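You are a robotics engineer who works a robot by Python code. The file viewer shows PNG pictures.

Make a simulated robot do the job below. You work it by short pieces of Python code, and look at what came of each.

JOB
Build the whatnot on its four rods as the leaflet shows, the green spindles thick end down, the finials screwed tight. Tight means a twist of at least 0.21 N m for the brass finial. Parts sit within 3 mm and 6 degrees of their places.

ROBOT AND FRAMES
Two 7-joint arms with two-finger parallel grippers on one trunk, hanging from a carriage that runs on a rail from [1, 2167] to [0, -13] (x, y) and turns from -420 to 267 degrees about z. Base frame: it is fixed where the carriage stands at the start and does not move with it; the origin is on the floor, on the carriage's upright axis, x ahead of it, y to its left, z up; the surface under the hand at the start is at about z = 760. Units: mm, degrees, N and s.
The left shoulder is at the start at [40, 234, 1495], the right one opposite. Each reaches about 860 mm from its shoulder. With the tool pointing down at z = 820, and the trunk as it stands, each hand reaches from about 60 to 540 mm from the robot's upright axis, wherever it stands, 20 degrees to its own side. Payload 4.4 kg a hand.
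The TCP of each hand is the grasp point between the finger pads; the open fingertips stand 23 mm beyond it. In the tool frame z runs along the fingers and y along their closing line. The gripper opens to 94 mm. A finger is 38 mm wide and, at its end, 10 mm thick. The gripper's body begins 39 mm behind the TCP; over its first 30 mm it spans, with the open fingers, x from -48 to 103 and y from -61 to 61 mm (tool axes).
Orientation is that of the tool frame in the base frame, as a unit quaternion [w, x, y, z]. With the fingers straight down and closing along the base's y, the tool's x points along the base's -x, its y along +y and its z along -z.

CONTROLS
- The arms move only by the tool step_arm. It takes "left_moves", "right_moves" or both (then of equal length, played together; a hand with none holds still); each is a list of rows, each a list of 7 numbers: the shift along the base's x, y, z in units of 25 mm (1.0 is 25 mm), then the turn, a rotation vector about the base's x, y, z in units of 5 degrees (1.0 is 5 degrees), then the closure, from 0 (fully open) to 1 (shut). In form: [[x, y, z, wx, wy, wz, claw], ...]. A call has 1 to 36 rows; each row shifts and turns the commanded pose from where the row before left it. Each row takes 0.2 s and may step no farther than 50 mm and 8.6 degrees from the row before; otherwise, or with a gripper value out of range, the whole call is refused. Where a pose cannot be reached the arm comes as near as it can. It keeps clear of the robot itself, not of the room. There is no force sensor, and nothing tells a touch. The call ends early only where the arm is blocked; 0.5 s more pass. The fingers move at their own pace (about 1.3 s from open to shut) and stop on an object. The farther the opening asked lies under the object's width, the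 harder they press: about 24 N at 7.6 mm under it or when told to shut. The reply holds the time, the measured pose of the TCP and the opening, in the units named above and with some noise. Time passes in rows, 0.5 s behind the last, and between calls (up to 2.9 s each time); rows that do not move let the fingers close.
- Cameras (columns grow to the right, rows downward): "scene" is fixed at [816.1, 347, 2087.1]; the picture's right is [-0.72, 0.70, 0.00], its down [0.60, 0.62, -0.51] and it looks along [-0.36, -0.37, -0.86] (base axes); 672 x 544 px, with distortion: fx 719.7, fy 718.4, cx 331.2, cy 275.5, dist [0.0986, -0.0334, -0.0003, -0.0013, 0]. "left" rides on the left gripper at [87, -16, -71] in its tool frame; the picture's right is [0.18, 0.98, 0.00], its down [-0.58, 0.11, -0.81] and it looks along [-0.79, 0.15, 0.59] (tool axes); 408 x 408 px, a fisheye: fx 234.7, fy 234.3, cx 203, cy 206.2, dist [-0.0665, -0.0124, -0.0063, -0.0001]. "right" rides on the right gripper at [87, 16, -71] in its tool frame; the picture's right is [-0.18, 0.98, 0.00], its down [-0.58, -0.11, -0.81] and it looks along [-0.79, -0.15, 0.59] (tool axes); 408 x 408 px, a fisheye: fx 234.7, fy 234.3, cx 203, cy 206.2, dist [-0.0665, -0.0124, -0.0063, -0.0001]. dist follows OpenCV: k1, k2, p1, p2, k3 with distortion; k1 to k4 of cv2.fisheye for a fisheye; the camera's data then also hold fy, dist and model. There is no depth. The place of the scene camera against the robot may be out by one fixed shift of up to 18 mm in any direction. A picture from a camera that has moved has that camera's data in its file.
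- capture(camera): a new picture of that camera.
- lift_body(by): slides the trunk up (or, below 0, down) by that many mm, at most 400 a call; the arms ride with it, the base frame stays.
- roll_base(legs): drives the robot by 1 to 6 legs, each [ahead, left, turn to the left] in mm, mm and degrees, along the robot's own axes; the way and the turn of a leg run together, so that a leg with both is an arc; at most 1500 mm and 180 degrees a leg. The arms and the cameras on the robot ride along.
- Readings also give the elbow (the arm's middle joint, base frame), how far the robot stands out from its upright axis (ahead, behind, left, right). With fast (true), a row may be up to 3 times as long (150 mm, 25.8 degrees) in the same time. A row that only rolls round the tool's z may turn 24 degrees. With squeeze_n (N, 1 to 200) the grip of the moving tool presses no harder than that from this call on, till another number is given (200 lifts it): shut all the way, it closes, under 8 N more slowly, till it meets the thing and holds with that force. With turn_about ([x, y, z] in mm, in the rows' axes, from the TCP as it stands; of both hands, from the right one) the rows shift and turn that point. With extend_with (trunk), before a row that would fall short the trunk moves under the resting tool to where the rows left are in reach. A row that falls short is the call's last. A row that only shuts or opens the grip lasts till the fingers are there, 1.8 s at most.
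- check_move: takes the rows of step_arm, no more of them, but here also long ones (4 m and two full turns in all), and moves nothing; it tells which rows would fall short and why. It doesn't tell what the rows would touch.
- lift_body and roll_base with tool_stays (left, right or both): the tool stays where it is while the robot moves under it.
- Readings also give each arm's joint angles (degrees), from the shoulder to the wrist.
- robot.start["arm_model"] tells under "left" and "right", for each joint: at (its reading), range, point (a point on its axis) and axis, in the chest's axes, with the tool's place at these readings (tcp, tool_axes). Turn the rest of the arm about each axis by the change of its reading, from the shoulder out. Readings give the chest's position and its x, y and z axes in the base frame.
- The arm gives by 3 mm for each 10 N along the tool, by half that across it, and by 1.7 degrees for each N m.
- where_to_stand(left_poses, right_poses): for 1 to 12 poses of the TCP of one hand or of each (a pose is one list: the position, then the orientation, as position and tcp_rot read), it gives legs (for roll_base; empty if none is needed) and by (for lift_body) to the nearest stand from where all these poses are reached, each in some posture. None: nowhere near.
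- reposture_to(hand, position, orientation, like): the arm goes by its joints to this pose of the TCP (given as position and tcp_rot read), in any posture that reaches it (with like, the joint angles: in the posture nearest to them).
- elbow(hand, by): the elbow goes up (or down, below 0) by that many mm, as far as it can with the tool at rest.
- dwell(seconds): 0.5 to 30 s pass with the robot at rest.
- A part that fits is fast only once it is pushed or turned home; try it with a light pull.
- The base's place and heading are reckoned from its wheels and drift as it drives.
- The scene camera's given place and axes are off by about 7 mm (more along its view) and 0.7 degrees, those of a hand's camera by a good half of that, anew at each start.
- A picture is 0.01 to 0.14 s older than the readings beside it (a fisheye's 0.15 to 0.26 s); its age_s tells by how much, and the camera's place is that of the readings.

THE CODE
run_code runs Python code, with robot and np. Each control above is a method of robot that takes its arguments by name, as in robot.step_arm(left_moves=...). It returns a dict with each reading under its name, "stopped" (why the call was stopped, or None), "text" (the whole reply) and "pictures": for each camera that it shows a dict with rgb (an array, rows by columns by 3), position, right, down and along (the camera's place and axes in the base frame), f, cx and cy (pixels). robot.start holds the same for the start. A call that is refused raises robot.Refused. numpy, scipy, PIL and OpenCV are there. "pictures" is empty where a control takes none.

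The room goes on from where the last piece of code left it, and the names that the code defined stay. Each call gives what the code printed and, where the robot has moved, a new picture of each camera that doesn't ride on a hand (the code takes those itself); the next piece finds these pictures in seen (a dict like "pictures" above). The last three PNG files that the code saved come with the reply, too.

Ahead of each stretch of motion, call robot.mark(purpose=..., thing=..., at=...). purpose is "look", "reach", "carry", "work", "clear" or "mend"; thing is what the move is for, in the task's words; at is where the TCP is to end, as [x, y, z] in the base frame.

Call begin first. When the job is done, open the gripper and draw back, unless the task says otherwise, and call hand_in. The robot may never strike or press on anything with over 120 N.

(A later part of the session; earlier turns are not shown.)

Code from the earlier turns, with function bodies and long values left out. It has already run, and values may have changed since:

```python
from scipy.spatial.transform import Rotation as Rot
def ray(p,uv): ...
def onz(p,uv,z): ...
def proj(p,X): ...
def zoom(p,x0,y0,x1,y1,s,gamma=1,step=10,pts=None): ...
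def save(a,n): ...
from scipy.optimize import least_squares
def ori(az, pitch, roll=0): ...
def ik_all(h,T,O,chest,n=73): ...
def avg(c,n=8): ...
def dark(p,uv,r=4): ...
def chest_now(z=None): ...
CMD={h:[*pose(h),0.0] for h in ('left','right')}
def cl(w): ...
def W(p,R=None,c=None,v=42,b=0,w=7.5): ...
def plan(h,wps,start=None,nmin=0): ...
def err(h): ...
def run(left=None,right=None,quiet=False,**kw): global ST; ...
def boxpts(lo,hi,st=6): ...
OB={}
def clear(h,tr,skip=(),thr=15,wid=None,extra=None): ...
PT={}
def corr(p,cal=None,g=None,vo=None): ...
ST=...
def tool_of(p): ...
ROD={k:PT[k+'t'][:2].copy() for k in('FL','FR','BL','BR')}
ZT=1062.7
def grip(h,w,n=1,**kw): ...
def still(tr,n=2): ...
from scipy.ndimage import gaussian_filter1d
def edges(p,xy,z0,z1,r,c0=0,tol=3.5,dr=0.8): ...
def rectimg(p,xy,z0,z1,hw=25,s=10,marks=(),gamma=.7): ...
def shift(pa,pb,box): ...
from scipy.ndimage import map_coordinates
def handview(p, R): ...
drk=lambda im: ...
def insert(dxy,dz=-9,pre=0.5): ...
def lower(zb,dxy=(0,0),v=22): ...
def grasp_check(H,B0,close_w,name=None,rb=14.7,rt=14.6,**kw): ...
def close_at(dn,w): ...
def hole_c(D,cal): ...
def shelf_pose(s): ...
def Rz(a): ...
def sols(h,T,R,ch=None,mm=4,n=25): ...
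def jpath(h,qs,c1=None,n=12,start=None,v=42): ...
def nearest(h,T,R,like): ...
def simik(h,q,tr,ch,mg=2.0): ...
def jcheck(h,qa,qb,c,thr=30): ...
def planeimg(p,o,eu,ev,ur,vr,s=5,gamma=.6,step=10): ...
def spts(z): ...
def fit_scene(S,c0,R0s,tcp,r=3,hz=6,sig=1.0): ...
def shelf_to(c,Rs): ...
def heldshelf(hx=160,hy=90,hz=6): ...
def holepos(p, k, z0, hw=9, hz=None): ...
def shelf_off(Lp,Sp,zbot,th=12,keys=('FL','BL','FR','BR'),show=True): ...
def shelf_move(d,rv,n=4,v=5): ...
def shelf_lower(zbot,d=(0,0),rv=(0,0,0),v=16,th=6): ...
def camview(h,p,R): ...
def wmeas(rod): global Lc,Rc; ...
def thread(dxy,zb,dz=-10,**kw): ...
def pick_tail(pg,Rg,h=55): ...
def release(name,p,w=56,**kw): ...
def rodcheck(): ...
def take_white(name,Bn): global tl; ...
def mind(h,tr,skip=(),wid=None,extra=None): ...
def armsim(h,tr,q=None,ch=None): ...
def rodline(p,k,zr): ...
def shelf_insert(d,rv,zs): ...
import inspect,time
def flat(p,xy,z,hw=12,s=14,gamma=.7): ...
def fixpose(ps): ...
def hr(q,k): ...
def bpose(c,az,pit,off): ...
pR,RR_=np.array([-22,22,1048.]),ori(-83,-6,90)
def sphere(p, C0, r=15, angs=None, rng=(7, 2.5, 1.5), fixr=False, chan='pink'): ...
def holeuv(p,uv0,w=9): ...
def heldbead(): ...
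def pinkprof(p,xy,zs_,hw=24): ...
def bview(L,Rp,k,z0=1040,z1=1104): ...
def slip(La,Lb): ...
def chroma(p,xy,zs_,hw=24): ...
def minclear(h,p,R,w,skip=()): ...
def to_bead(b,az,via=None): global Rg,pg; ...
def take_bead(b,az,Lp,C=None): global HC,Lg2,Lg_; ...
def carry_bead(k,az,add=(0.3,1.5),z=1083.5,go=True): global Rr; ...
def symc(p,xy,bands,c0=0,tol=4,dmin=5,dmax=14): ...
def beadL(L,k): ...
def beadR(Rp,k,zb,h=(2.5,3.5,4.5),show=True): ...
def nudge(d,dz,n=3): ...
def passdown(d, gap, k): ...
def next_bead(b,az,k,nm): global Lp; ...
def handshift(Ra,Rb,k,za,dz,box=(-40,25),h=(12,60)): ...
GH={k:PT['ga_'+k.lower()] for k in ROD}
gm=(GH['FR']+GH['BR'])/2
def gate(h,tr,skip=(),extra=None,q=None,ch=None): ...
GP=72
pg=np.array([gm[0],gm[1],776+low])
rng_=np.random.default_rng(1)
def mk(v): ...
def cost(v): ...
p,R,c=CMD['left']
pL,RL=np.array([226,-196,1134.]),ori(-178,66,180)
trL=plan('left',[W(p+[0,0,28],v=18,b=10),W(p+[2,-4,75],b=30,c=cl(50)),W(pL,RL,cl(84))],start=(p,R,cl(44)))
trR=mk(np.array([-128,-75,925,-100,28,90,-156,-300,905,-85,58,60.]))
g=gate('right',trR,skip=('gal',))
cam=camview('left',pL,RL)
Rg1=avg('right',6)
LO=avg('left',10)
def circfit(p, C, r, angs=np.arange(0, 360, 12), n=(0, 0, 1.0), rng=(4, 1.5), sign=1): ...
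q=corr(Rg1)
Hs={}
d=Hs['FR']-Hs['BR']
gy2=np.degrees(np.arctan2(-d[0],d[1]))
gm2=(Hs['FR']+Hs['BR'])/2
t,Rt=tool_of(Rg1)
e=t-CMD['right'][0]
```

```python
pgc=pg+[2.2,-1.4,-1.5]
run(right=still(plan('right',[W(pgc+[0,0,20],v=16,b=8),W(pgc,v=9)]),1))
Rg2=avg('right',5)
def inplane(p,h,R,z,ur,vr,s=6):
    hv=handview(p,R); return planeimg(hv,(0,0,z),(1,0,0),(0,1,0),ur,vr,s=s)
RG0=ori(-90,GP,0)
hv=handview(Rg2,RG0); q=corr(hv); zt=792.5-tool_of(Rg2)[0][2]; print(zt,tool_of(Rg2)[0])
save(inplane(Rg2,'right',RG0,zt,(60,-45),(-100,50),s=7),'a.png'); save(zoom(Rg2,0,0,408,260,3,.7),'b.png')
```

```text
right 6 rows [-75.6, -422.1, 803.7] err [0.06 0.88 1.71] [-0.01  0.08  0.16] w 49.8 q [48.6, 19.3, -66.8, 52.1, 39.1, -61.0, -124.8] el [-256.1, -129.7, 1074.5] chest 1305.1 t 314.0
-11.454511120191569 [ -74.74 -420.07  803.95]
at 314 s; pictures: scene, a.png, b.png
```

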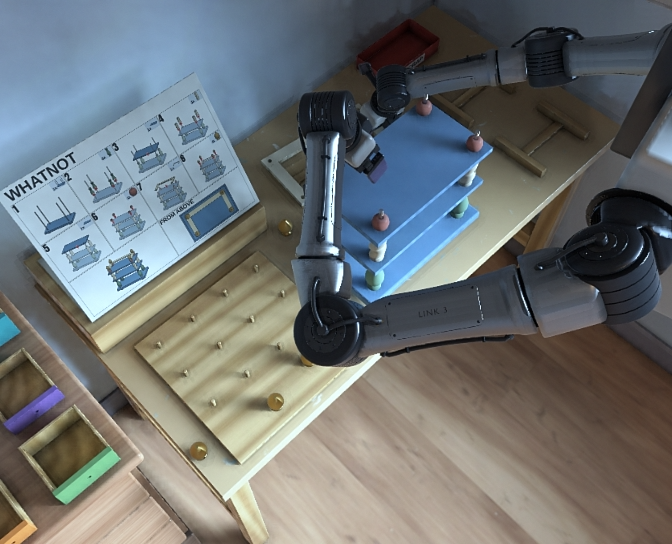

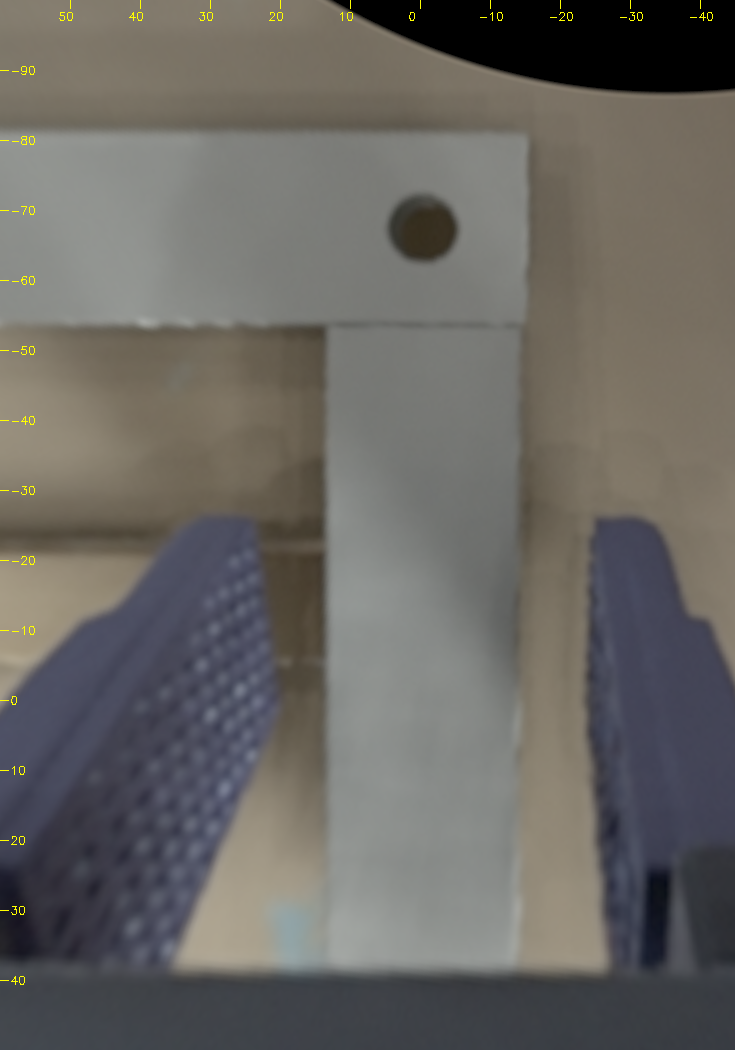

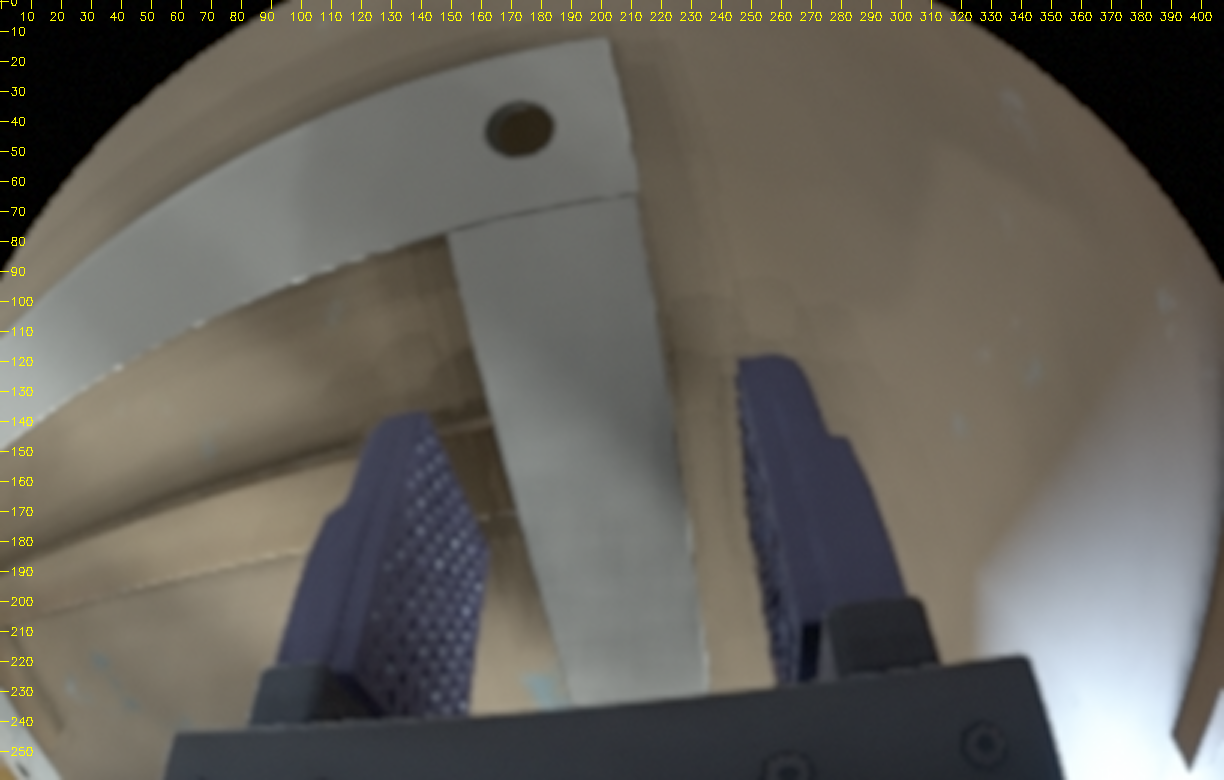

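```python
p,R,c=CMD['right']; q_=p+[-0.3,0,-5]
run(right=[(p+[-.3,0,-3],R,c),(q_,R,c),(q_,R,cl(10))])
Rg3=avg('right',5); LO1=avg('left',6)
robot.mark(purpose='carry',thing='gallery to the rods',at=[-20,-180,1085])
run(right=still(plan('right',[W(q_+[0,0,6],v=6),W(q_+[0,0,45],v=18)]),2))
Rg4=avg('right',5); LO2=avg('left',8); S22=avg('scene',8)
save(np.hstack([inplane(x,'right',RG0,-8,(150,-25),(-100,50),s=4.5) for x in (Rg3,Rg4)]),'a.png')
save(np.hstack([zoom(x,260,0,400,140,5,.7) for x in (LO1,LO2)]),'b.png')
```

```text
right 3 rows [-76.8, -422.0, 796.6] err [-0.89  0.7   0.07] [-0.    0.2   0.21] w 27.5 q [48.5, 18.6, -66.9, 50.4, 39.1, -60.0, -125.3] el [-252.9, -131.9, 1070.9] chest 1305.0 t 315.7
right 7 rows [-76.3, -422.3, 841.8] err [ 0.71 -0.14  0.09] [-0.08  0.17  0.16] w 27.5 q [50.0, 22.6, -66.1, 60.0, 39.6, -66.8, -122.9] el [-277.7, -138.5, 1085.1] chest 1305.0 t 317.4
at 317 s; pictures: scene, a.png, b.png
```

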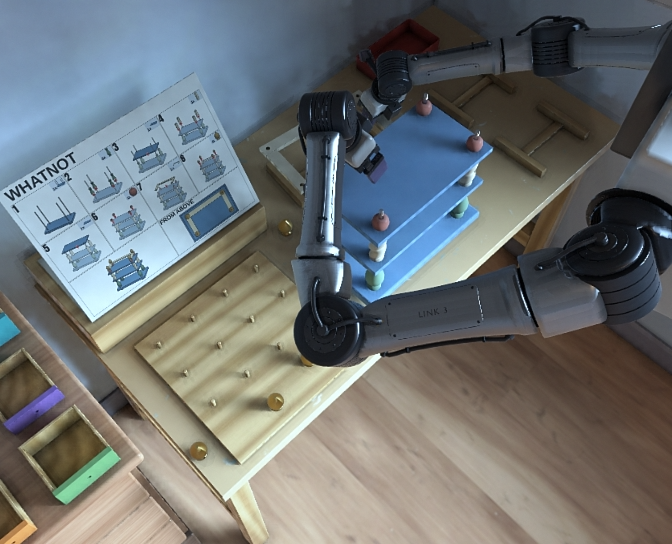

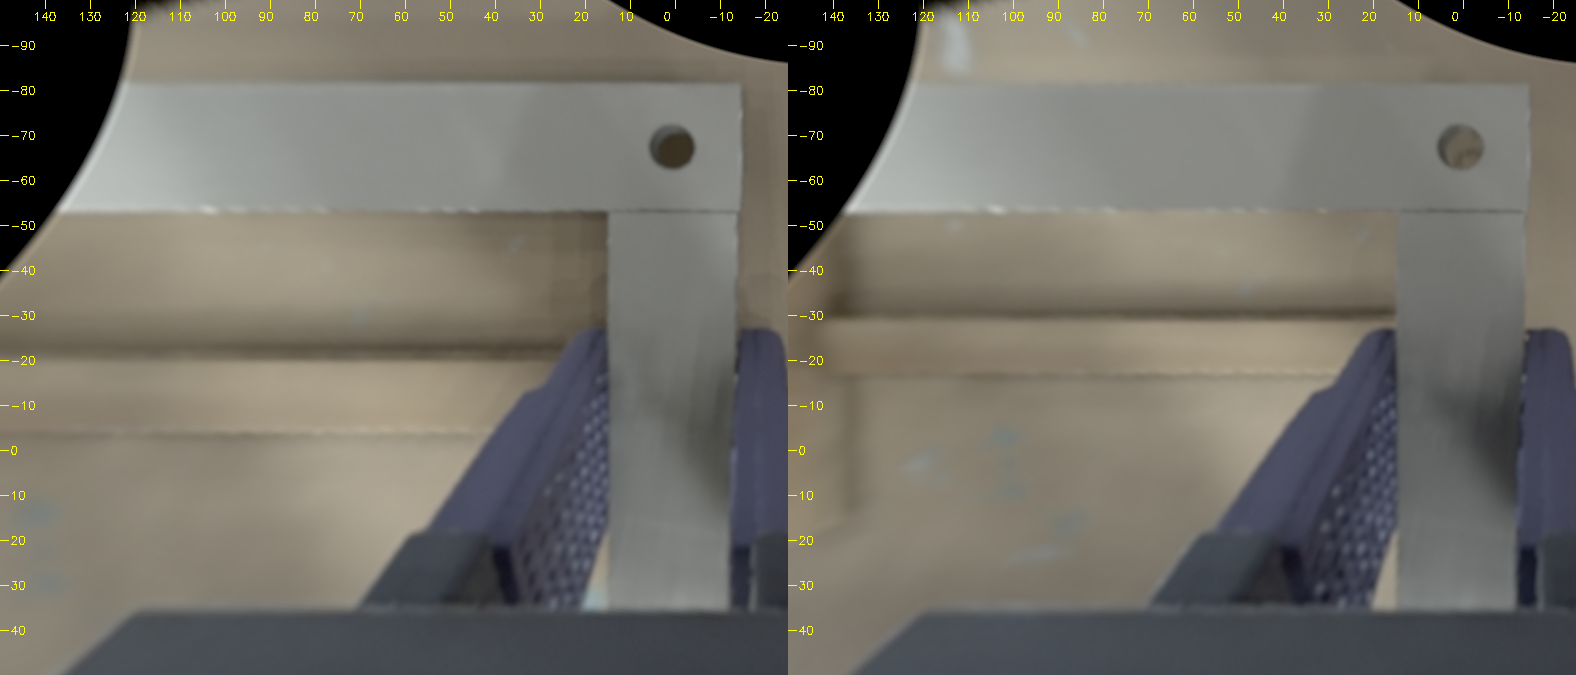

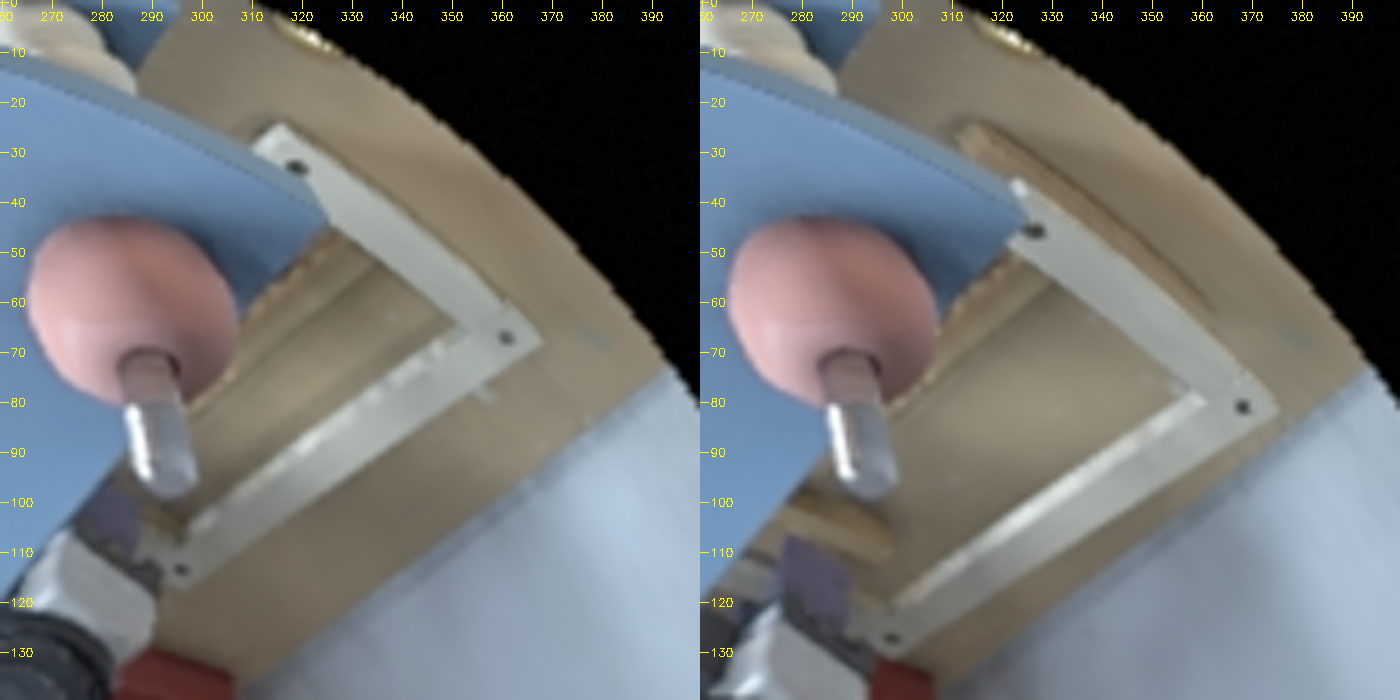

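```python
A,B=fixpose([LO1,LO2]); qa,qb=corr(A),corr(B)
for k,ua,ub in (('FL',(319,33),(326.6,45.8)),('BL',(361,67.2),(368.2,81)),('BR',(296,113.6),(298,127))):
    ua=dark(A,ua,3) if False else ua
    X=onz(qa,ua,792.5); v=ray(qb,ub); o=qb['position']; t=((X-o)[:2]@v[:2])/(v[:2]@v[:2]); Y=o+t*v; print(k,X,Y-X)
hv=handview(Rg4,RG0)
for z in (-6,-7,-8):
    C,r_,U=circfit(hv,[0.5,-67.5,z],4.9,rng=(1.2,.8)); print(z,C,r_)
print(tool_of(Rg3)[0],CMD['right'][0])
```

```text
FL [ 187.87 -387.87  792.5 ] [ 0.   -0.   46.59]
BL [ 172.33 -516.3   792.5 ] [-0.15  0.07 44.03]
BR [ -83.38 -485.96  792.5 ] [ 0.15 -0.2  43.75]
-6 [  0.29 -67.11  -6.  ] 4.990205623453824
-7 [  0.47 -67.24  -7.  ] 5.043133603772748
-8 [  0.64 -67.38  -8.  ] 5.090002069209205
[ -75.98 -420.25  797.31] [ -75.1  -420.95  842.25]
at 317 s; pictures: none, as the robot has not moved
```

```python
GO=np.array([0.3,-67.1,-4.8])   # BR hole top, from the TCP, with the tool at RG0
gp=np.vstack([boxpts((-15,-14,-10),(275,14,0)),boxpts((-14,14,-10),(14,144,0)),boxpts((246,14,-10),(274,144,0))])+GO
GX={'gal':gp@RG0}
OB.pop('gal',None); OB['lhand']=('b',np.array([190,-260,1104]),np.array([360,-135,1350]))
p,R,c=CMD['right']; ph=np.array([*ROD['BR'],1080])-GO+[0.8,0,0]
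tr=plan('right',[W([p[0]+3,p[1],1000],v=36,b=30),W([p[0]+12,p[1]+12,ph[2]+7],b=45,v=34),W(ph+[0,-25,7],RG0,v=30,b=14),W(ph,v=9)])
g=gate('right',tr,extra=GX); print(g); clear('right',tr,thr=25,extra=GX); Q,E,mg,sh=armsim('right',tr); print(E[:,0].min())
```

```text
{'n': 18, 'hand': (3, 'BR', 'fing'), 'arm': (39, 'shelf2', 'fore'), 'mg': [107, 47, 81, 16, 113, 2, 50], 'short': False, 'q': [56.4, 31.3, -65.2, 128.4, 50.8, -113.0, -88.2], 'el': [-328.0, -151.0, 1131.0]}
clear: {('BR', 'gal'): (7.3, 17), ('lhand', 'gal'): (17.0, 9), ('BL', 'gal'): (7.3, 17), ('BR', 'fing'): (1.4, 11), ('bBR', 'fing'): (21.1, 12), ('FL', 'gal'): (7.3, 17), ('FR', 'gal'): (7.3, 17)}
-336.6761833806821
at 317 s; pictures: none, as the robot has not moved
```

```python
tr=plan('right',[W([p[0],p[1],1000],v=36,b=30),W([p[0],p[1]+10,ph[2]+8],b=45,v=34),W([-72,ph[1]-3,ph[2]+8],RG0,v=36,b=26),W(ph+[0,0,7],v=16,b=6),W(ph,v=7)])
clear('right',tr,thr=25,extra=GX)
Qs,Es,ms=ik_all('right',p,R,chest_now(),361); q0=np.array(ST['right_joint angles'])
for up in (0,50,80,110):
    m=(np.abs(Qs-q0).max(1)<70)&(ms>0); i=np.argmin(np.abs(Es[:,2]-1085-up)+1e3*~m+.01*np.abs(Qs-q0).sum(1)); g=gate('right',tr,extra=GX,q=list(Qs[i])); print(up,Es[i].round(),g,armsim('right',tr,q=list(Qs[i]))[1][:,0].min().round())
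```

```text
clear: {('lhand', 'gal'): (16.0, 9), ('BR', 'gal'): (7.3, 17), ('FL', 'gal'): (7.3, 17), ('FR', 'gal'): (7.3, 17), ('BL', 'gal'): (7.3, 17)}
0 [-277. -135. 1085.] {'n': 18, 'hand': (12, 'FR', 'gal'), 'arm': (39, 'shelf2', 'fore'), 'mg': [107, 47, 81, 12, 111, 2, 50], 'short': False, 'q': [56.9, 31.5, -65.8, 128.4, 51.2, -112.6, -87.8], 'el': [-329.0, -152.0, 1133.0]} -380.0
50 [-282. -166. 1136.] {'n': 18, 'hand': (12, 'FR', 'gal'), 'arm': (44, 'shelf2', 'fore'), 'mg': [90, 49, 56, 12, 99, 18, 60], 'short': False, 'q': [76.9, 35.4, -88.0, 128.4, 60.6, -96.6, -76.7], 'el': [-343.0, -184.0, 1233.0]} -399.0
80 [-274. -180. 1165.] {'n': 18, 'hand': (12, 'FR', 'gal'), 'arm': (46, 'shelf2', 'fore'), 'mg': [79, 48, 42, 12, 92, 29, 64], 'short': False, 'q': [89.5, 34.5, -102.0, 128.4, 64.8, -86.2, -71.3], 'el': [-336.0, -193.0, 1296.0]} -393.0
110 [-258. -193. 1195.] {'n': 18, 'hand': (12, 'FR', 'gal'), 'arm': (48, 'shelf2', 'fore'), 'mg': [65, 46, 27, 12, 84, 41, 68], 'short': False, 'q': [102.7, 30.6, -116.7, 128.4, 68.4, -74.1, -66.0], 'el': [-315.0, -194.0, 1365.0]} -374.0
at 317 s; pictures: none, as the robot has not moved
```

```python
robot.mark(purpose='carry',thing='gallery to the rods',at=list(ph))
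ST=robot.elbow(hand='right',by=45); print(ST['right_elbow'],ST['right_position'],ST['right_joint angles'],ST['stopped'],err('right'),ST['chest position'])
g=gate('right',tr,extra=GX); print(g); assert g['hand'][0]>6 and g['arm'][0]>25 and not g['short']
run(right=still(tr,3))
Rg5=avg('right',8); LO3=avg('left',10)
save(zoom(LO3,50,0,370,230,4,.7),'b.png'); save(zoom(Rg5,100,0,260,110,7,.7),'a.png')
```

```text
[-279.5, -162.8, 1126.2] [-77.6, -422.6, 842.5] [60.0, 24.8, -88.0, 60.4, 52.7, -58.9, -114.3] None (array([-0.31, -1.32,  1.1 ]), array([-0.29,  0.1 ,  0.1 ])) [-0.4, 252.4, 1304.9]
{'n': 18, 'hand': (12, 'FR', 'gal'), 'arm': (44, 'shelf2', 'fore'), 'mg': [92, 49, 59, 12, 101, 16, 59], 'short': False, 'q': [74.0, 35.3, -84.9, 128.4, 59.6, -98.9, -78.0], 'el': [-342.0, -181.0, 1219.0]}
right 21 rows [-20.3, -183.1, 1085.0] err [-0.53 -0.08 -0.04] [-0.3   0.04  0.23] w 27.5 q [74.3, 35.6, -85.3, 128.5, 59.3, -98.5, -78.2] el [-342.9, -180.8, 1218.4] chest 1304.8 t 322.7
at 323 s; pictures: scene, b.png, a.png
```

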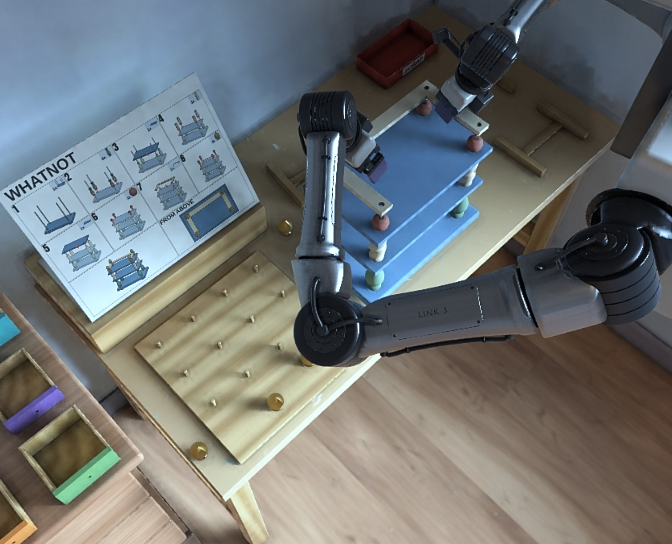

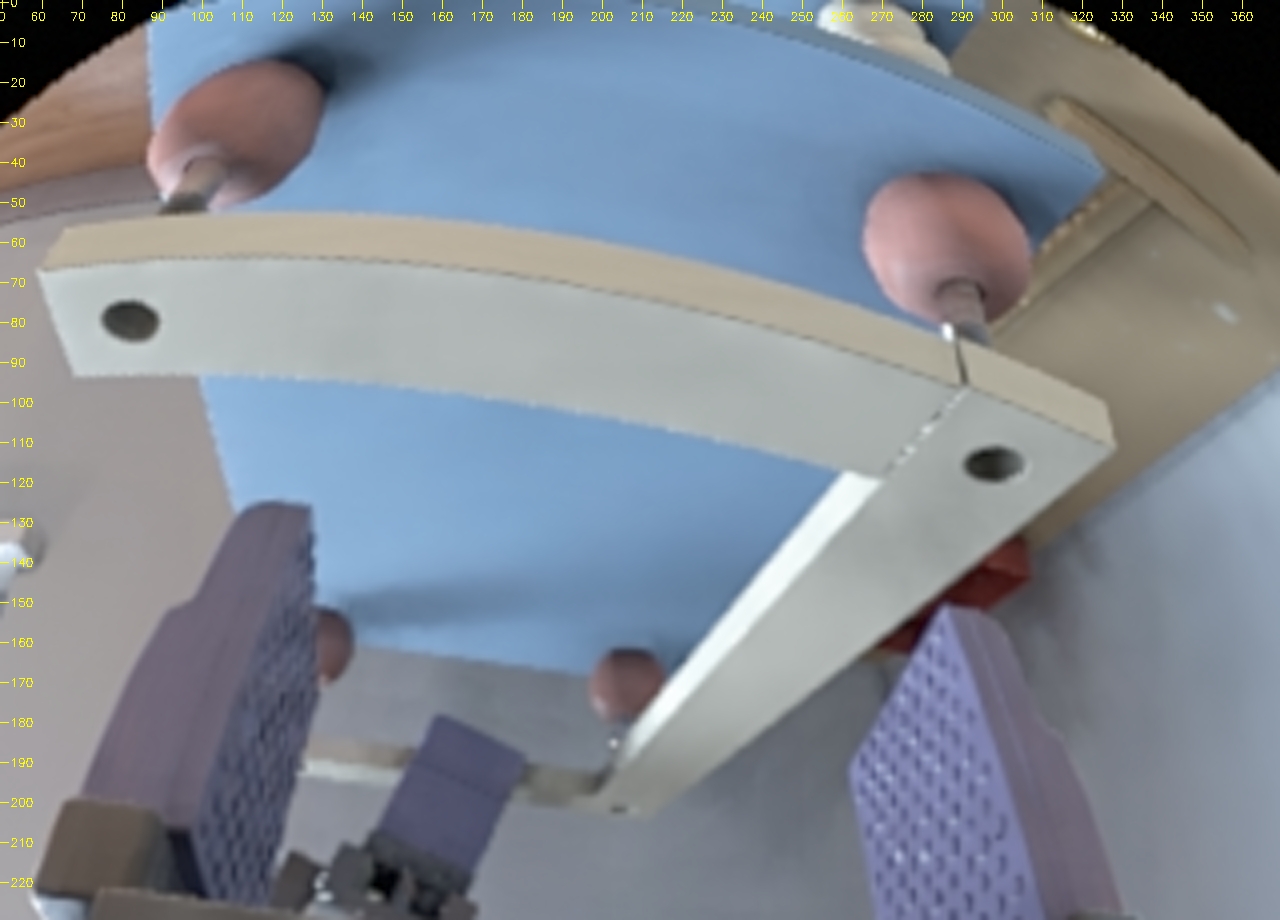

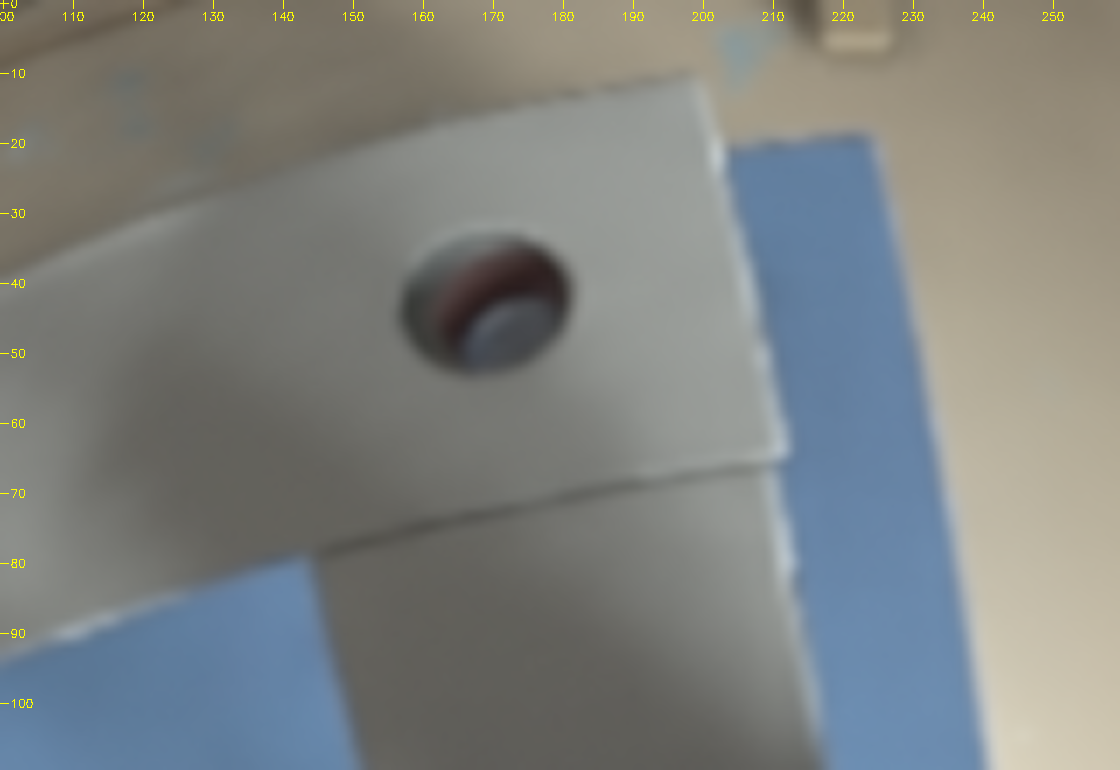

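```python
def galmeas(Lp_,Rp_,zt,show=True,tipz=1063.3,rodz=(1044,1050)):
    A,B=fixpose([LO,Lp_]); out={}
    print('camera drift px',shift(LO,Lp_,(85,8,135,42)),shift(LO,Lp_,(260,36,325,66)))
    ims=[]
    for k in ('FL','BL'):
        T,rt,_=circfit(A,[*ROD[k],tipz],3.6,rng=(2,1),sign=0); H,rh,_=circfit(B,[*T[:2],zt],4.9,rng=(3,1.2,.8))
        o=corr(B)['position']; d=T[:2]-o[:2]; D=np.linalg.norm(d); d/=D; e=np.array([-d[1],d[0]])
        ra=edges(A,T[:2],1044,1050,4,tol=1.5,dr=.4)[0]; rb=edges(B,T[:2],*rodz,4,tol=1.5,dr=.4)[0]; r2=edges(A,T[:2],1053,1060,3.8,tol=1.5,dr=.4)[0]
        out[k]=(e,d,(H-T)[:2]@e,(H-T)[:2]@d,(o[2]-zt)/D,T,H); print(k,'tip',T,round(rt,2),'hole',H,round(rh,2),'lat',round(out[k][2],2),'depth',round(out[k][3],2),'shaft then/now/thread',round(ra,2),round(rb,2),round(r2,2))
        ims.append(flat(B,T[:2],zt,hw=10,s=18))
    print('dist tips',np.linalg.norm(out['FL'][5]-out['BL'][5]),'holes',np.linalg.norm(out['FL'][6]-out['BL'][6]))
    hv=handview(Rp_,RG0); H,rh,_=circfit(hv,GO,4.9,rng=(1.5,.8)); zT=GO[2]-(zt-tipz)
    print('BR hole',H,rh); a=flat(hv,H[:2],zT,hw=10,s=18,gamma=.5); ims.append(a)
    if show: save(np.hstack(ims),'i.png')
    return out,H,hv,zT
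out,H,hv,zT=galmeas(LO3,Rg5,1080.)
for r0 in (3.3,): print(circfit(hv,onz(corr(hv),(172.5,48),zT),r0,angs=np.arange(-190,10,10),rng=(1.2,.8),sign=-1)[:2])
```

```text
camera drift px (array([0.2, 0. ], dtype=float32), 0.99) (array([0.42, 0.26], dtype=float32), 0.94)
FL tip [ 236.97 -118.36 1063.3 ] 3.24 hole [ 237.9  -121.57 1080.  ] 4.71 lat 2.24 depth -2.47 shaft then/now/thread 0.0 0.15 -0.1
BL tip [ 238.65 -247.66 1063.3 ] 4.62 hole [ 237.67 -249.58 1080.  ] 4.63 lat 0.96 depth 1.93 shaft then/now/thread -0.35 0.05 -0.15
dist tips 129.3071286641367 holes 128.01812004527045
BR hole [  0.13 -66.79  -4.8 ] 4.8374962184200125
(array([  0.92, -64.66, -21.5 ]), np.float64(4.249955896733388))
at 323 s; pictures: i.png
```

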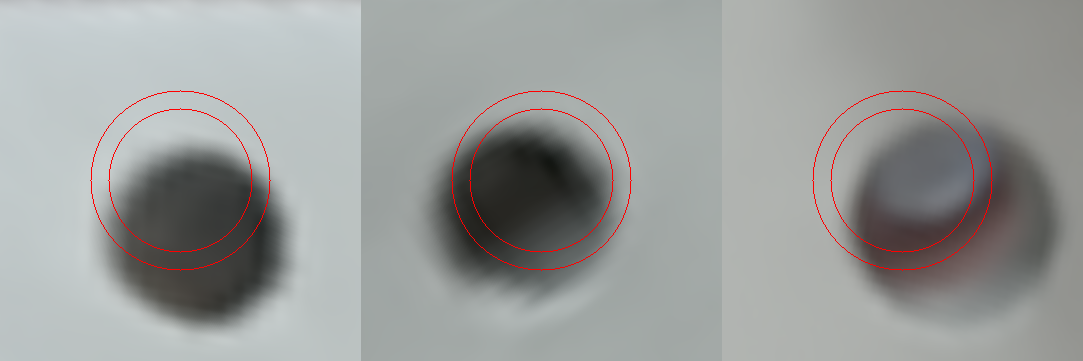

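```python
GOt=RG0.T@GO
def gal_move(d,rv,dzs,n=3):
    p,R,cc=CMD['right']; c=p+R@GOt; R2=Rot.from_rotvec(np.radians(rv)).as_matrix()@R; p2=c+np.array([*d,0])-R2@GOt
    return run(right=still([(p2+[0,0,z],R2,cc) for z in dzs],n))
def brtip(hv,H,zT,r=3.4):
    q=corr(hv); im=np.asarray(hv['rgb'],np.float32); best=[]
    a=np.radians(np.arange(0,360,8)); u=np.c_[np.cos(a),np.sin(a),0*a]
    for dx in np.arange(-3,3.01,.1):
        for dy in np.arange(-3,3.01,.1):
            C=np.array([H[0]+dx,H[1]+dy,zT]); Pi,Po=C+(r-.45)*u,C+(r+.45)*u
            t=(H[2]-q['position'][2])/(zT-q['position'][2]); top=q['position']+(Po-q['position'])*t; m=np.linalg.norm((top-H)[:,:2],axis=1)<4.5
            if m.sum()<15: continue
            ui,uo=proj(q,Pi[m]),proj(q,Po[m]); f=lambda uv: map_coordinates(im[...,2],[uv[:,1],uv[:,0]],order=1)
            best.append(((f(ui)-f(uo)).sum()/np.sqrt(m.sum()),dx,dy))
    b=max(best); return -np.array(b[1:]),b[0]
def galsolve(out,br,sh=(0,0)):
    A=[];b=[]
    for k,s_ in zip(('FL','BL'),sh):
        e=out[k][0]; r=ROD[k]-ROD['BR']; A.append(np.array([e[0],e[1],(-r[1]*e[0]+r[0]*e[1])/57.3])/.15); b.append((out[k][2]-s_)/.15)
    A+=[np.array([1,0,0])/.3,np.array([0,1,0])/.25]; b+=[br[0]/.3,br[1]/.25]; A=np.array(A);b=np.array(b); x=np.linalg.lstsq(A,b,rcond=None)[0]
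    print('BR dx,dy,yaw',x,'res',(A@x-b).round(1),{k:(x[:2]+x[2]/57.3*np.array([-(ROD[k]-ROD['BR'])[1],(ROD[k]-ROD['BR'])[0]])).round(2) for k in ROD}); return x
print([brtip(hv,H,zT,r) for r in (3.1,3.4,3.7)])
gal_move((1.05,.8),(.35,-.1,.24),(-1.5,-3.5))
Rg6=avg('right',8); LO4=avg('left',10)
out,H,hv,zT=galmeas(LO4,Rg6,1076.3); br=[brtip(hv,H,zT,r) for r in (3.1,3.4,3.7)]; print(br); x=galsolve(out,br[1][0],(.15,.05))
```

```text
[(array([-1.3, -1. ]), np.float64(102.28611966157379)), (array([-1.3, -1.3]), np.float64(101.83998785632656)), (array([-1.1, -1.6]), np.float64(99.26129465188433))]
right 5 rows [-19.7, -182.6, 1081.4] err [-0.18 -0.88  0.84] [-0.23 -0.04 -0.13] w 27.5 q [74.0, 35.6, -85.3, 128.3, 59.4, -98.1, -78.3] el [-345.0, -179.5, 1217.2] chest 1304.8 t 323.8
camera drift px (array([ 0.13, -0.27], dtype=float32), 0.98) (array([0.39, 0.41], dtype=float32), 0.9)
FL tip [ 237.03 -118.35 1063.3 ] 3.23 hole [ 235.64 -119.39 1076.3 ] 4.75 lat 1.61 depth 0.63 shaft then/now/thread 0.0 0.1 -0.1
BL tip [ 238.7  -247.68 1063.3 ] 4.62 hole [ 236.39 -250.07 1076.3 ] 4.71 lat 0.54 depth 3.28 shaft then/now/thread -0.35 0.05 -0.15
dist tips 129.33561346830223 holes 130.68354978311157
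BR hole [  0.13 -66.84  -4.8 ] 4.801730411419347
[(array([-1.3, -0.5]), np.float64(88.63727697751703)), (array([-1.1, -0.9]), np.float64(90.99855391139435)), (array([-0.8, -1.1]), np.float64(90.08436475245924))]
BR dx,dy,yaw [-0.96 -0.87 -0.09] res [ 0.2 -0.2  0.5  0.1] {'FL': array([-0.75, -1.29]), 'FR': array([-0.75, -0.87]), 'BL': array([-0.96, -1.29]), 'BR': array([-0.96, -0.87])}
at 324 s; pictures: scene, i.png
```

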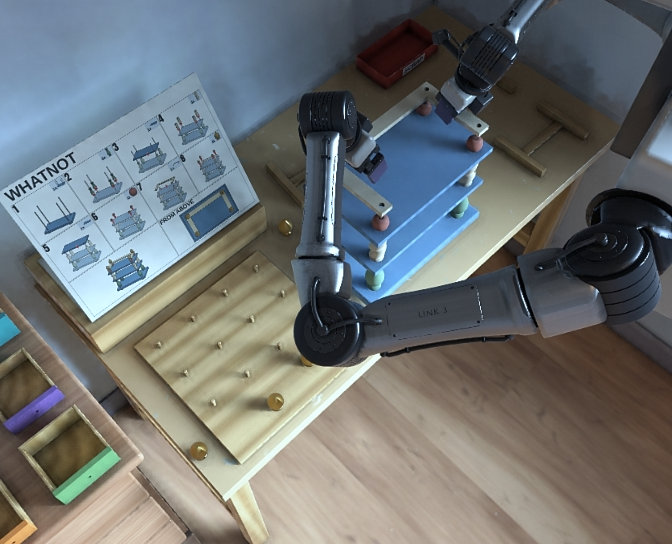

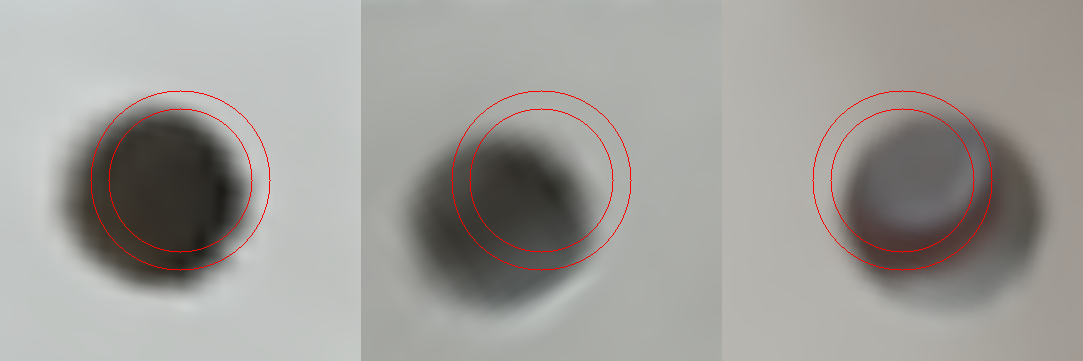

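```python
gal_move((.9,.85),(.1,.05,.07),(-.8,-2))
Rg7=avg('right',8); LO5=avg('left',10)
out,H,hv,zT=galmeas(LO5,Rg7,1074.8); br=[brtip(hv,H,zT,r) for r in (3.1,3.4,3.7)]; print(br); x=galsolve(out,br[1][0],(.1,.05))
```

```text
right 5 rows [-19.9, -181.1, 1078.4] err [-0.23  0.03 -0.58] [-0.31  0.03 -0.17] w 27.5 q [73.7, 35.4, -85.6, 128.3, 58.9, -98.1, -78.0] el [-343.3, -181.4, 1214.9] chest 1304.8 t 324.9
camera drift px (array([ 0.1 , -0.22], dtype=float32), 0.98) (array([0.28, 0.47], dtype=float32), 0.9)
FL tip [ 237.03 -118.35 1063.3 ] 3.23 hole [ 238.55 -118.79 1074.8 ] 4.72 lat -0.43 depth -1.52 shaft then/now/thread 0.0 -0.2 -0.1
BL tip [ 238.7  -247.68 1063.3 ] 4.62 hole [ 239.31 -247.12 1074.8 ] 4.71 lat -0.08 depth -0.83 shaft then/now/thread -0.35 0.2 -0.15
dist tips 129.33561346830223 holes 128.33516285171024
BR hole [  0.1 -66.9  -4.8] 4.79406202920719
[(array([-0.4,  0.9]), np.float64(54.915538076064735)), (array([-0.4,  0.6]), np.float64(64.61295586620555)), (array([-0.2,  0.4]), np.float64(66.23242797851563))]
BR dx,dy,yaw [ 0.07  0.69 -0.08] res [ 0.8 -0.6  1.6  0.4] {'FL': array([0.25, 0.33]), 'FR': array([0.25, 0.69]), 'BL': array([0.07, 0.33]), 'BR': array([0.07, 0.69])}
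at 325 s; pictures: scene, i.png
```

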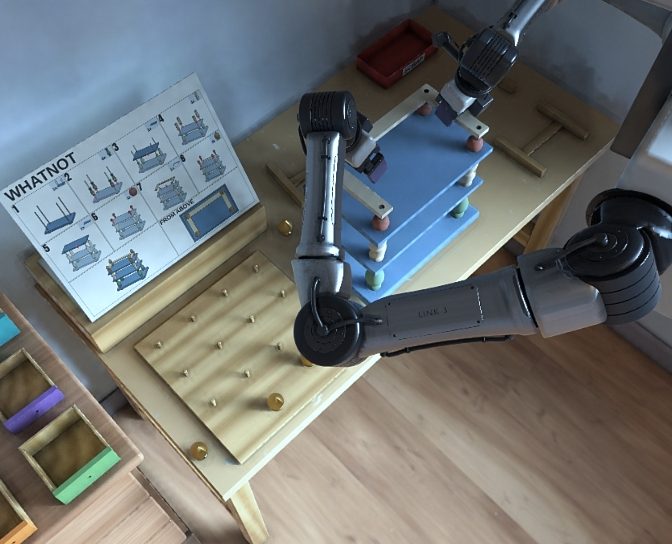

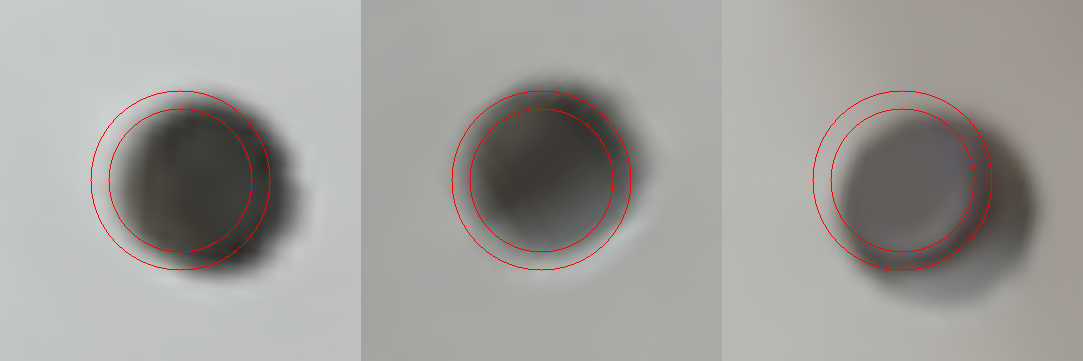

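```python
gal_move((.05,-.3),(.1,0,.03),(-.5,-1.8,-4,-7,-9.5,-10.5))
Rg8=avg('right',8); LO6=avg('left',10)
out,H,hv,zT=galmeas(LO6,Rg8,1063.8); br=[brtip(hv,H,zT,r) for r in (3.1,3.4,3.7)]; print(br); x=galsolve(out,br[1][0],(.0,.05))
```

```text
right 9 rows [-19.8, -181.4, 1067.8] err [-0.87 -0.37 -0.25] [-0.48 -0.04 -0.17] w 27.5 q [72.9, 35.4, -86.3, 127.9, 57.7, -97.4, -78.2] el [-345.8, -179.8, 1210.0] chest 1304.8 t 326.8
camera drift px (array([ 0.45, -2.28], dtype=float32), 0.89) (array([-0.24, -0.01], dtype=float32), 0.88)
FL tip [ 237.03 -118.35 1063.3 ] 3.23 hole [ 236.75 -118.23 1063.8 ] 5.06 lat 0.04 depth 0.3 shaft then/now/thread 0.0 1.2 -0.1
BL tip [ 238.7  -247.68 1063.3 ] 4.62 hole [ 237.1  -249.47 1063.8 ] 4.82 lat 0.48 depth 2.35 shaft then/now/thread -0.35 0.4 -0.15
dist tips 129.33561346830223 holes 131.23777057141658
BR hole [  0.05 -66.78  -4.8 ] 4.8637649898252295
[(array([ 0.3, -0.4]), np.float64(225.72844193644264)), (array([ 0.2, -0.3]), np.float64(209.99169500992878)), (array([ 0.8, -0.8]), np.float64(167.50985011341956))]
BR dx,dy,yaw [ 0.31 -0.28 -0.  ] res [ 0.2 -0.1  0.4  0.1] {'FL': array([ 0.31, -0.28]), 'FR': array([ 0.31, -0.28]), 'BL': array([ 0.31, -0.28]), 'BR': array([ 0.31, -0.28])}
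at 327 s; pictures: scene, i.png
```

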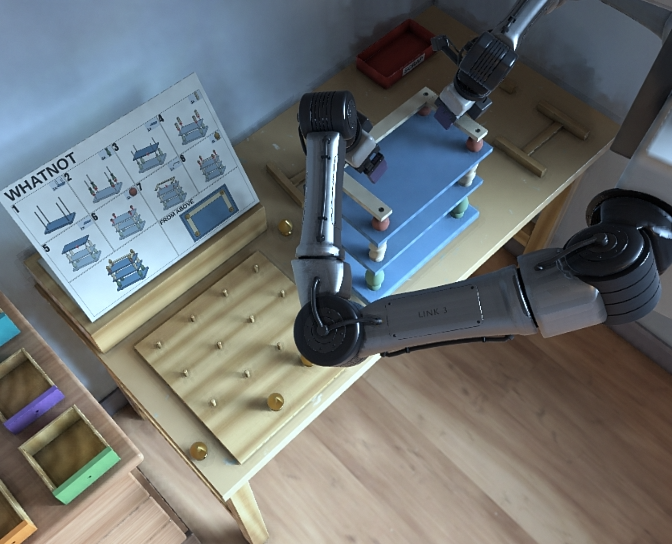

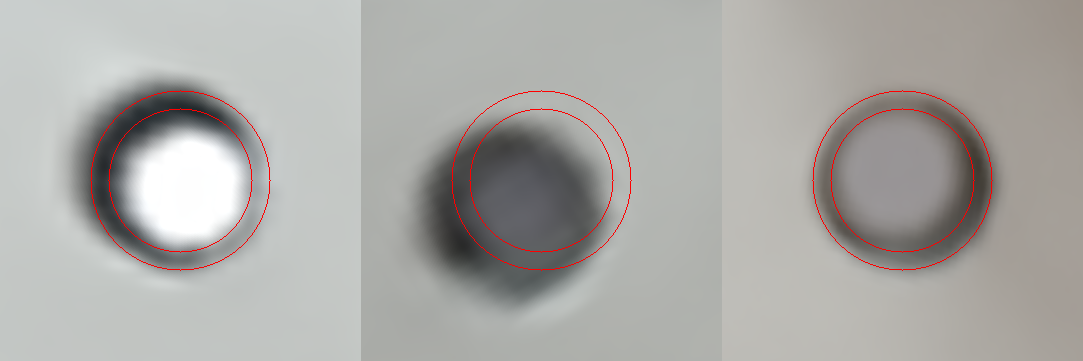

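```python
gal_move((-.12,.18),(.12,0,0),(-.6,-1.6,-3,-4.8,-6.5),n=2)
Rg9=avg('right',6); LO7=avg('left',8)
B=fixpose([LO,LO7])[1]
save(np.hstack([rectimg(B,ROD[k]+d,1025,1080,hw=20,s=10) for k,d in (('FL',[-2.6,0]),('BL',[-.9,.7]),('BR',[0,0]))]),'i.png')
```

```text
right 7 rows [-21.0, -181.0, 1063.6] err [-1.02  0.17  2.3 ] [-0.05 -0.07 -0.14] w 27.5 q [72.3, 35.5, -86.6, 127.5, 57.2, -96.7, -78.4] el [-344.0, -179.9, 1208.9] chest 1304.8 t 328.3
at 328 s; pictures: scene, i.png
```

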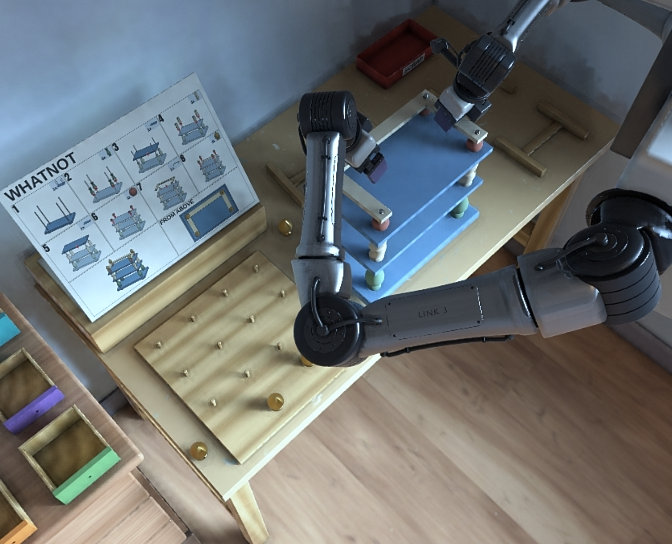

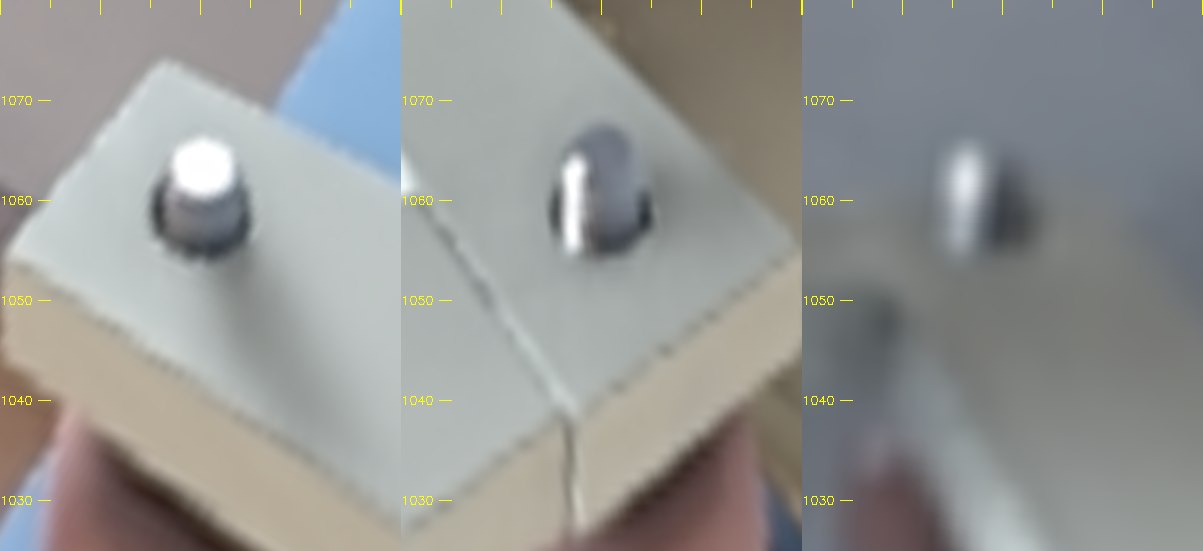

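```python
gal_move((0,0),(0,0,0),(-1.5,-3.5,-5.5,-7),n=2)
LO8=avg('left',8); Rg10=avg('right',4)
B=fixpose([LO,LO8])[1]
save(np.hstack([rectimg(B,ROD[k]+d,1020,1075,hw=20,s=10) for k,d in (('FL',[-2.6,0]),('BL',[-.9,.7]),('BR',[0,0]))]),'i.png')
```

```text
right 6 rows [-19.4, -180.7, 1057.3] err [-1.83  0.04  1.93] [-0.49 -0.08 -0.12] w 27.5 q [71.7, 35.5, -87.3, 127.5, 55.9, -96.4, -78.3] el [-345.5, -178.1, 1208.0] chest 1304.8 t 329.6
at 330 s; pictures: scene, i.png
```

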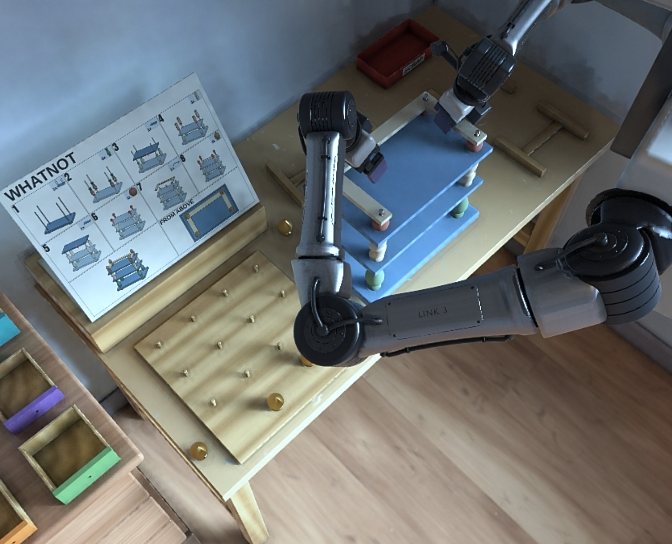

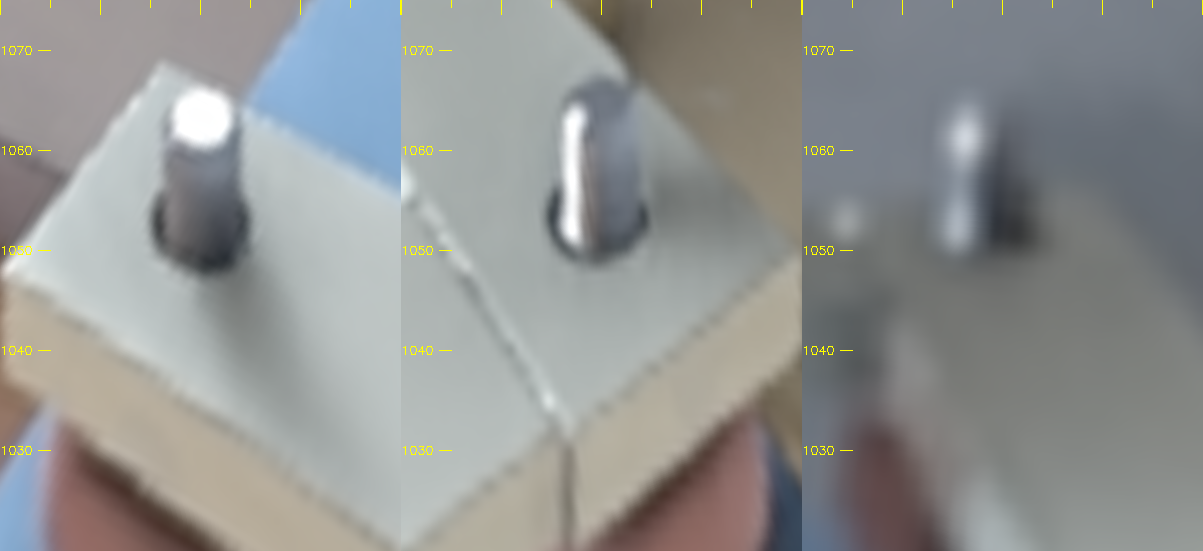

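```python
OB.pop('lhand',None)
OB['galB']=('b',np.array([-36,-263,1042]),np.array([256,-233,1053])); OB['galL']=('b',np.array([225,-263,1042]),np.array([255,-103,1053])); OB['galR']=('b',np.array([-35,-263,1042]),np.array([-6,-103,1053]))
p,R,c=CMD['right']
def mk2(v):
    return plan('right',[W(p+[0,0,22],v=16,b=10),W(p+[2,8,62],b=25),W(v[0:3],ori(*v[3:6]),cl(70),b=60),W(v[6:9],ori(*v[9:12]),cl(80),b=50),W(pR,RR_,cl(90))],start=(p,R,cl(50)))
def cost2(v):
    try: tr=mk2(v); g=gate('right',tr[2:])
    except Exception as ex: return 1e9,None
    return g['n']+max(0,25-g['hand'][0])*1.0+max(0,48-g['arm'][0])*.7+max(0,7-min(g['mg']))*2+100*g['short']+.3*abs(g['el'][0]+340)*(g['el'][0]<-380),g
best_=np.array([40,-100,1120,-92,45,30,30,-20,1070,-88,12,70.]); bc,bg=cost2(best_); print(bc,bg); sg=np.array([25,25,25,12,12,18]*2)
t0=time.time(); it=0
while time.time()-t0<70:
    v=best_+sg*rng_.normal(size=12)*(rng_.random(12)<.4); c_,g=cost2(v); it+=1
    if c_<bc: best_,bc,bg=v,c_,g
print(it,bc,best_.round(),bg)
```

```text
133.0 {'n': 18, 'hand': (20, 'FR', 'fing'), 'arm': (140, 'galR', 'fore'), 'mg': [60, 2, 2, 2, 100, 2, 80], 'short': True, 'q': [109.6, -21.0, -145.0, 142.0, 46.5, -113.0, 92.0], 'el': [-4.0, -129.0, 1396.0]}
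129 127.0 [  95.  -87. 1182.  -72.   54.   39.    2.  -20. 1070.  -88.   12.   72.] {'n': 17, 'hand': (38, 'galR', 'fing'), 'arm': (140, 'galR', 'fore'), 'mg': [60, 2, 2, 2, 99, 2, 80], 'short': True, 'q': [109.6, -21.0, -145.0, 142.0, 46.5, -113.0, 92.0], 'el': [-4.0, -129.0, 1396.0]}
at 330 s; pictures: none, as the robot has not moved
```

```python
c_=[]
for nm,v in list(globals().items()):
    if isinstance(v,dict) and 'rgb' in v and v.get('cam') in ('left','right') and np.linalg.norm(v['position'])>500:
        q=corr(v)
        for f in ('f1','f2','f3','f4'):
            X=PT[f]; uv=proj(q,X[None])[0]; d=X-q['position']
            if 5<uv[1]<215 and np.hypot(uv[0]-203,uv[1]-206)<215 and d@q['along']>0 and np.linalg.norm(d)<330: c_.append((round(np.linalg.norm(d)),nm,f,round(np.degrees(np.arctan2(-d[2],np.hypot(*d[:2]))))))
c_.sort(); print(c_)
save(np.hstack([rectimg(globals()[nm],PT[f][:2],750,830,hw=22,s=7) for _,nm,f,_2 in c_[:5]]),'i.png')
```

```text
[(95, 'Lg2', 'f4', 33), (189, 'La', 'f1', 19), (189, 'Lb', 'f1', 19), (239, 'Le', 'f1', 24), (295, 'Lh', 'f1', 9)]
at 330 s; pictures: i.png
```

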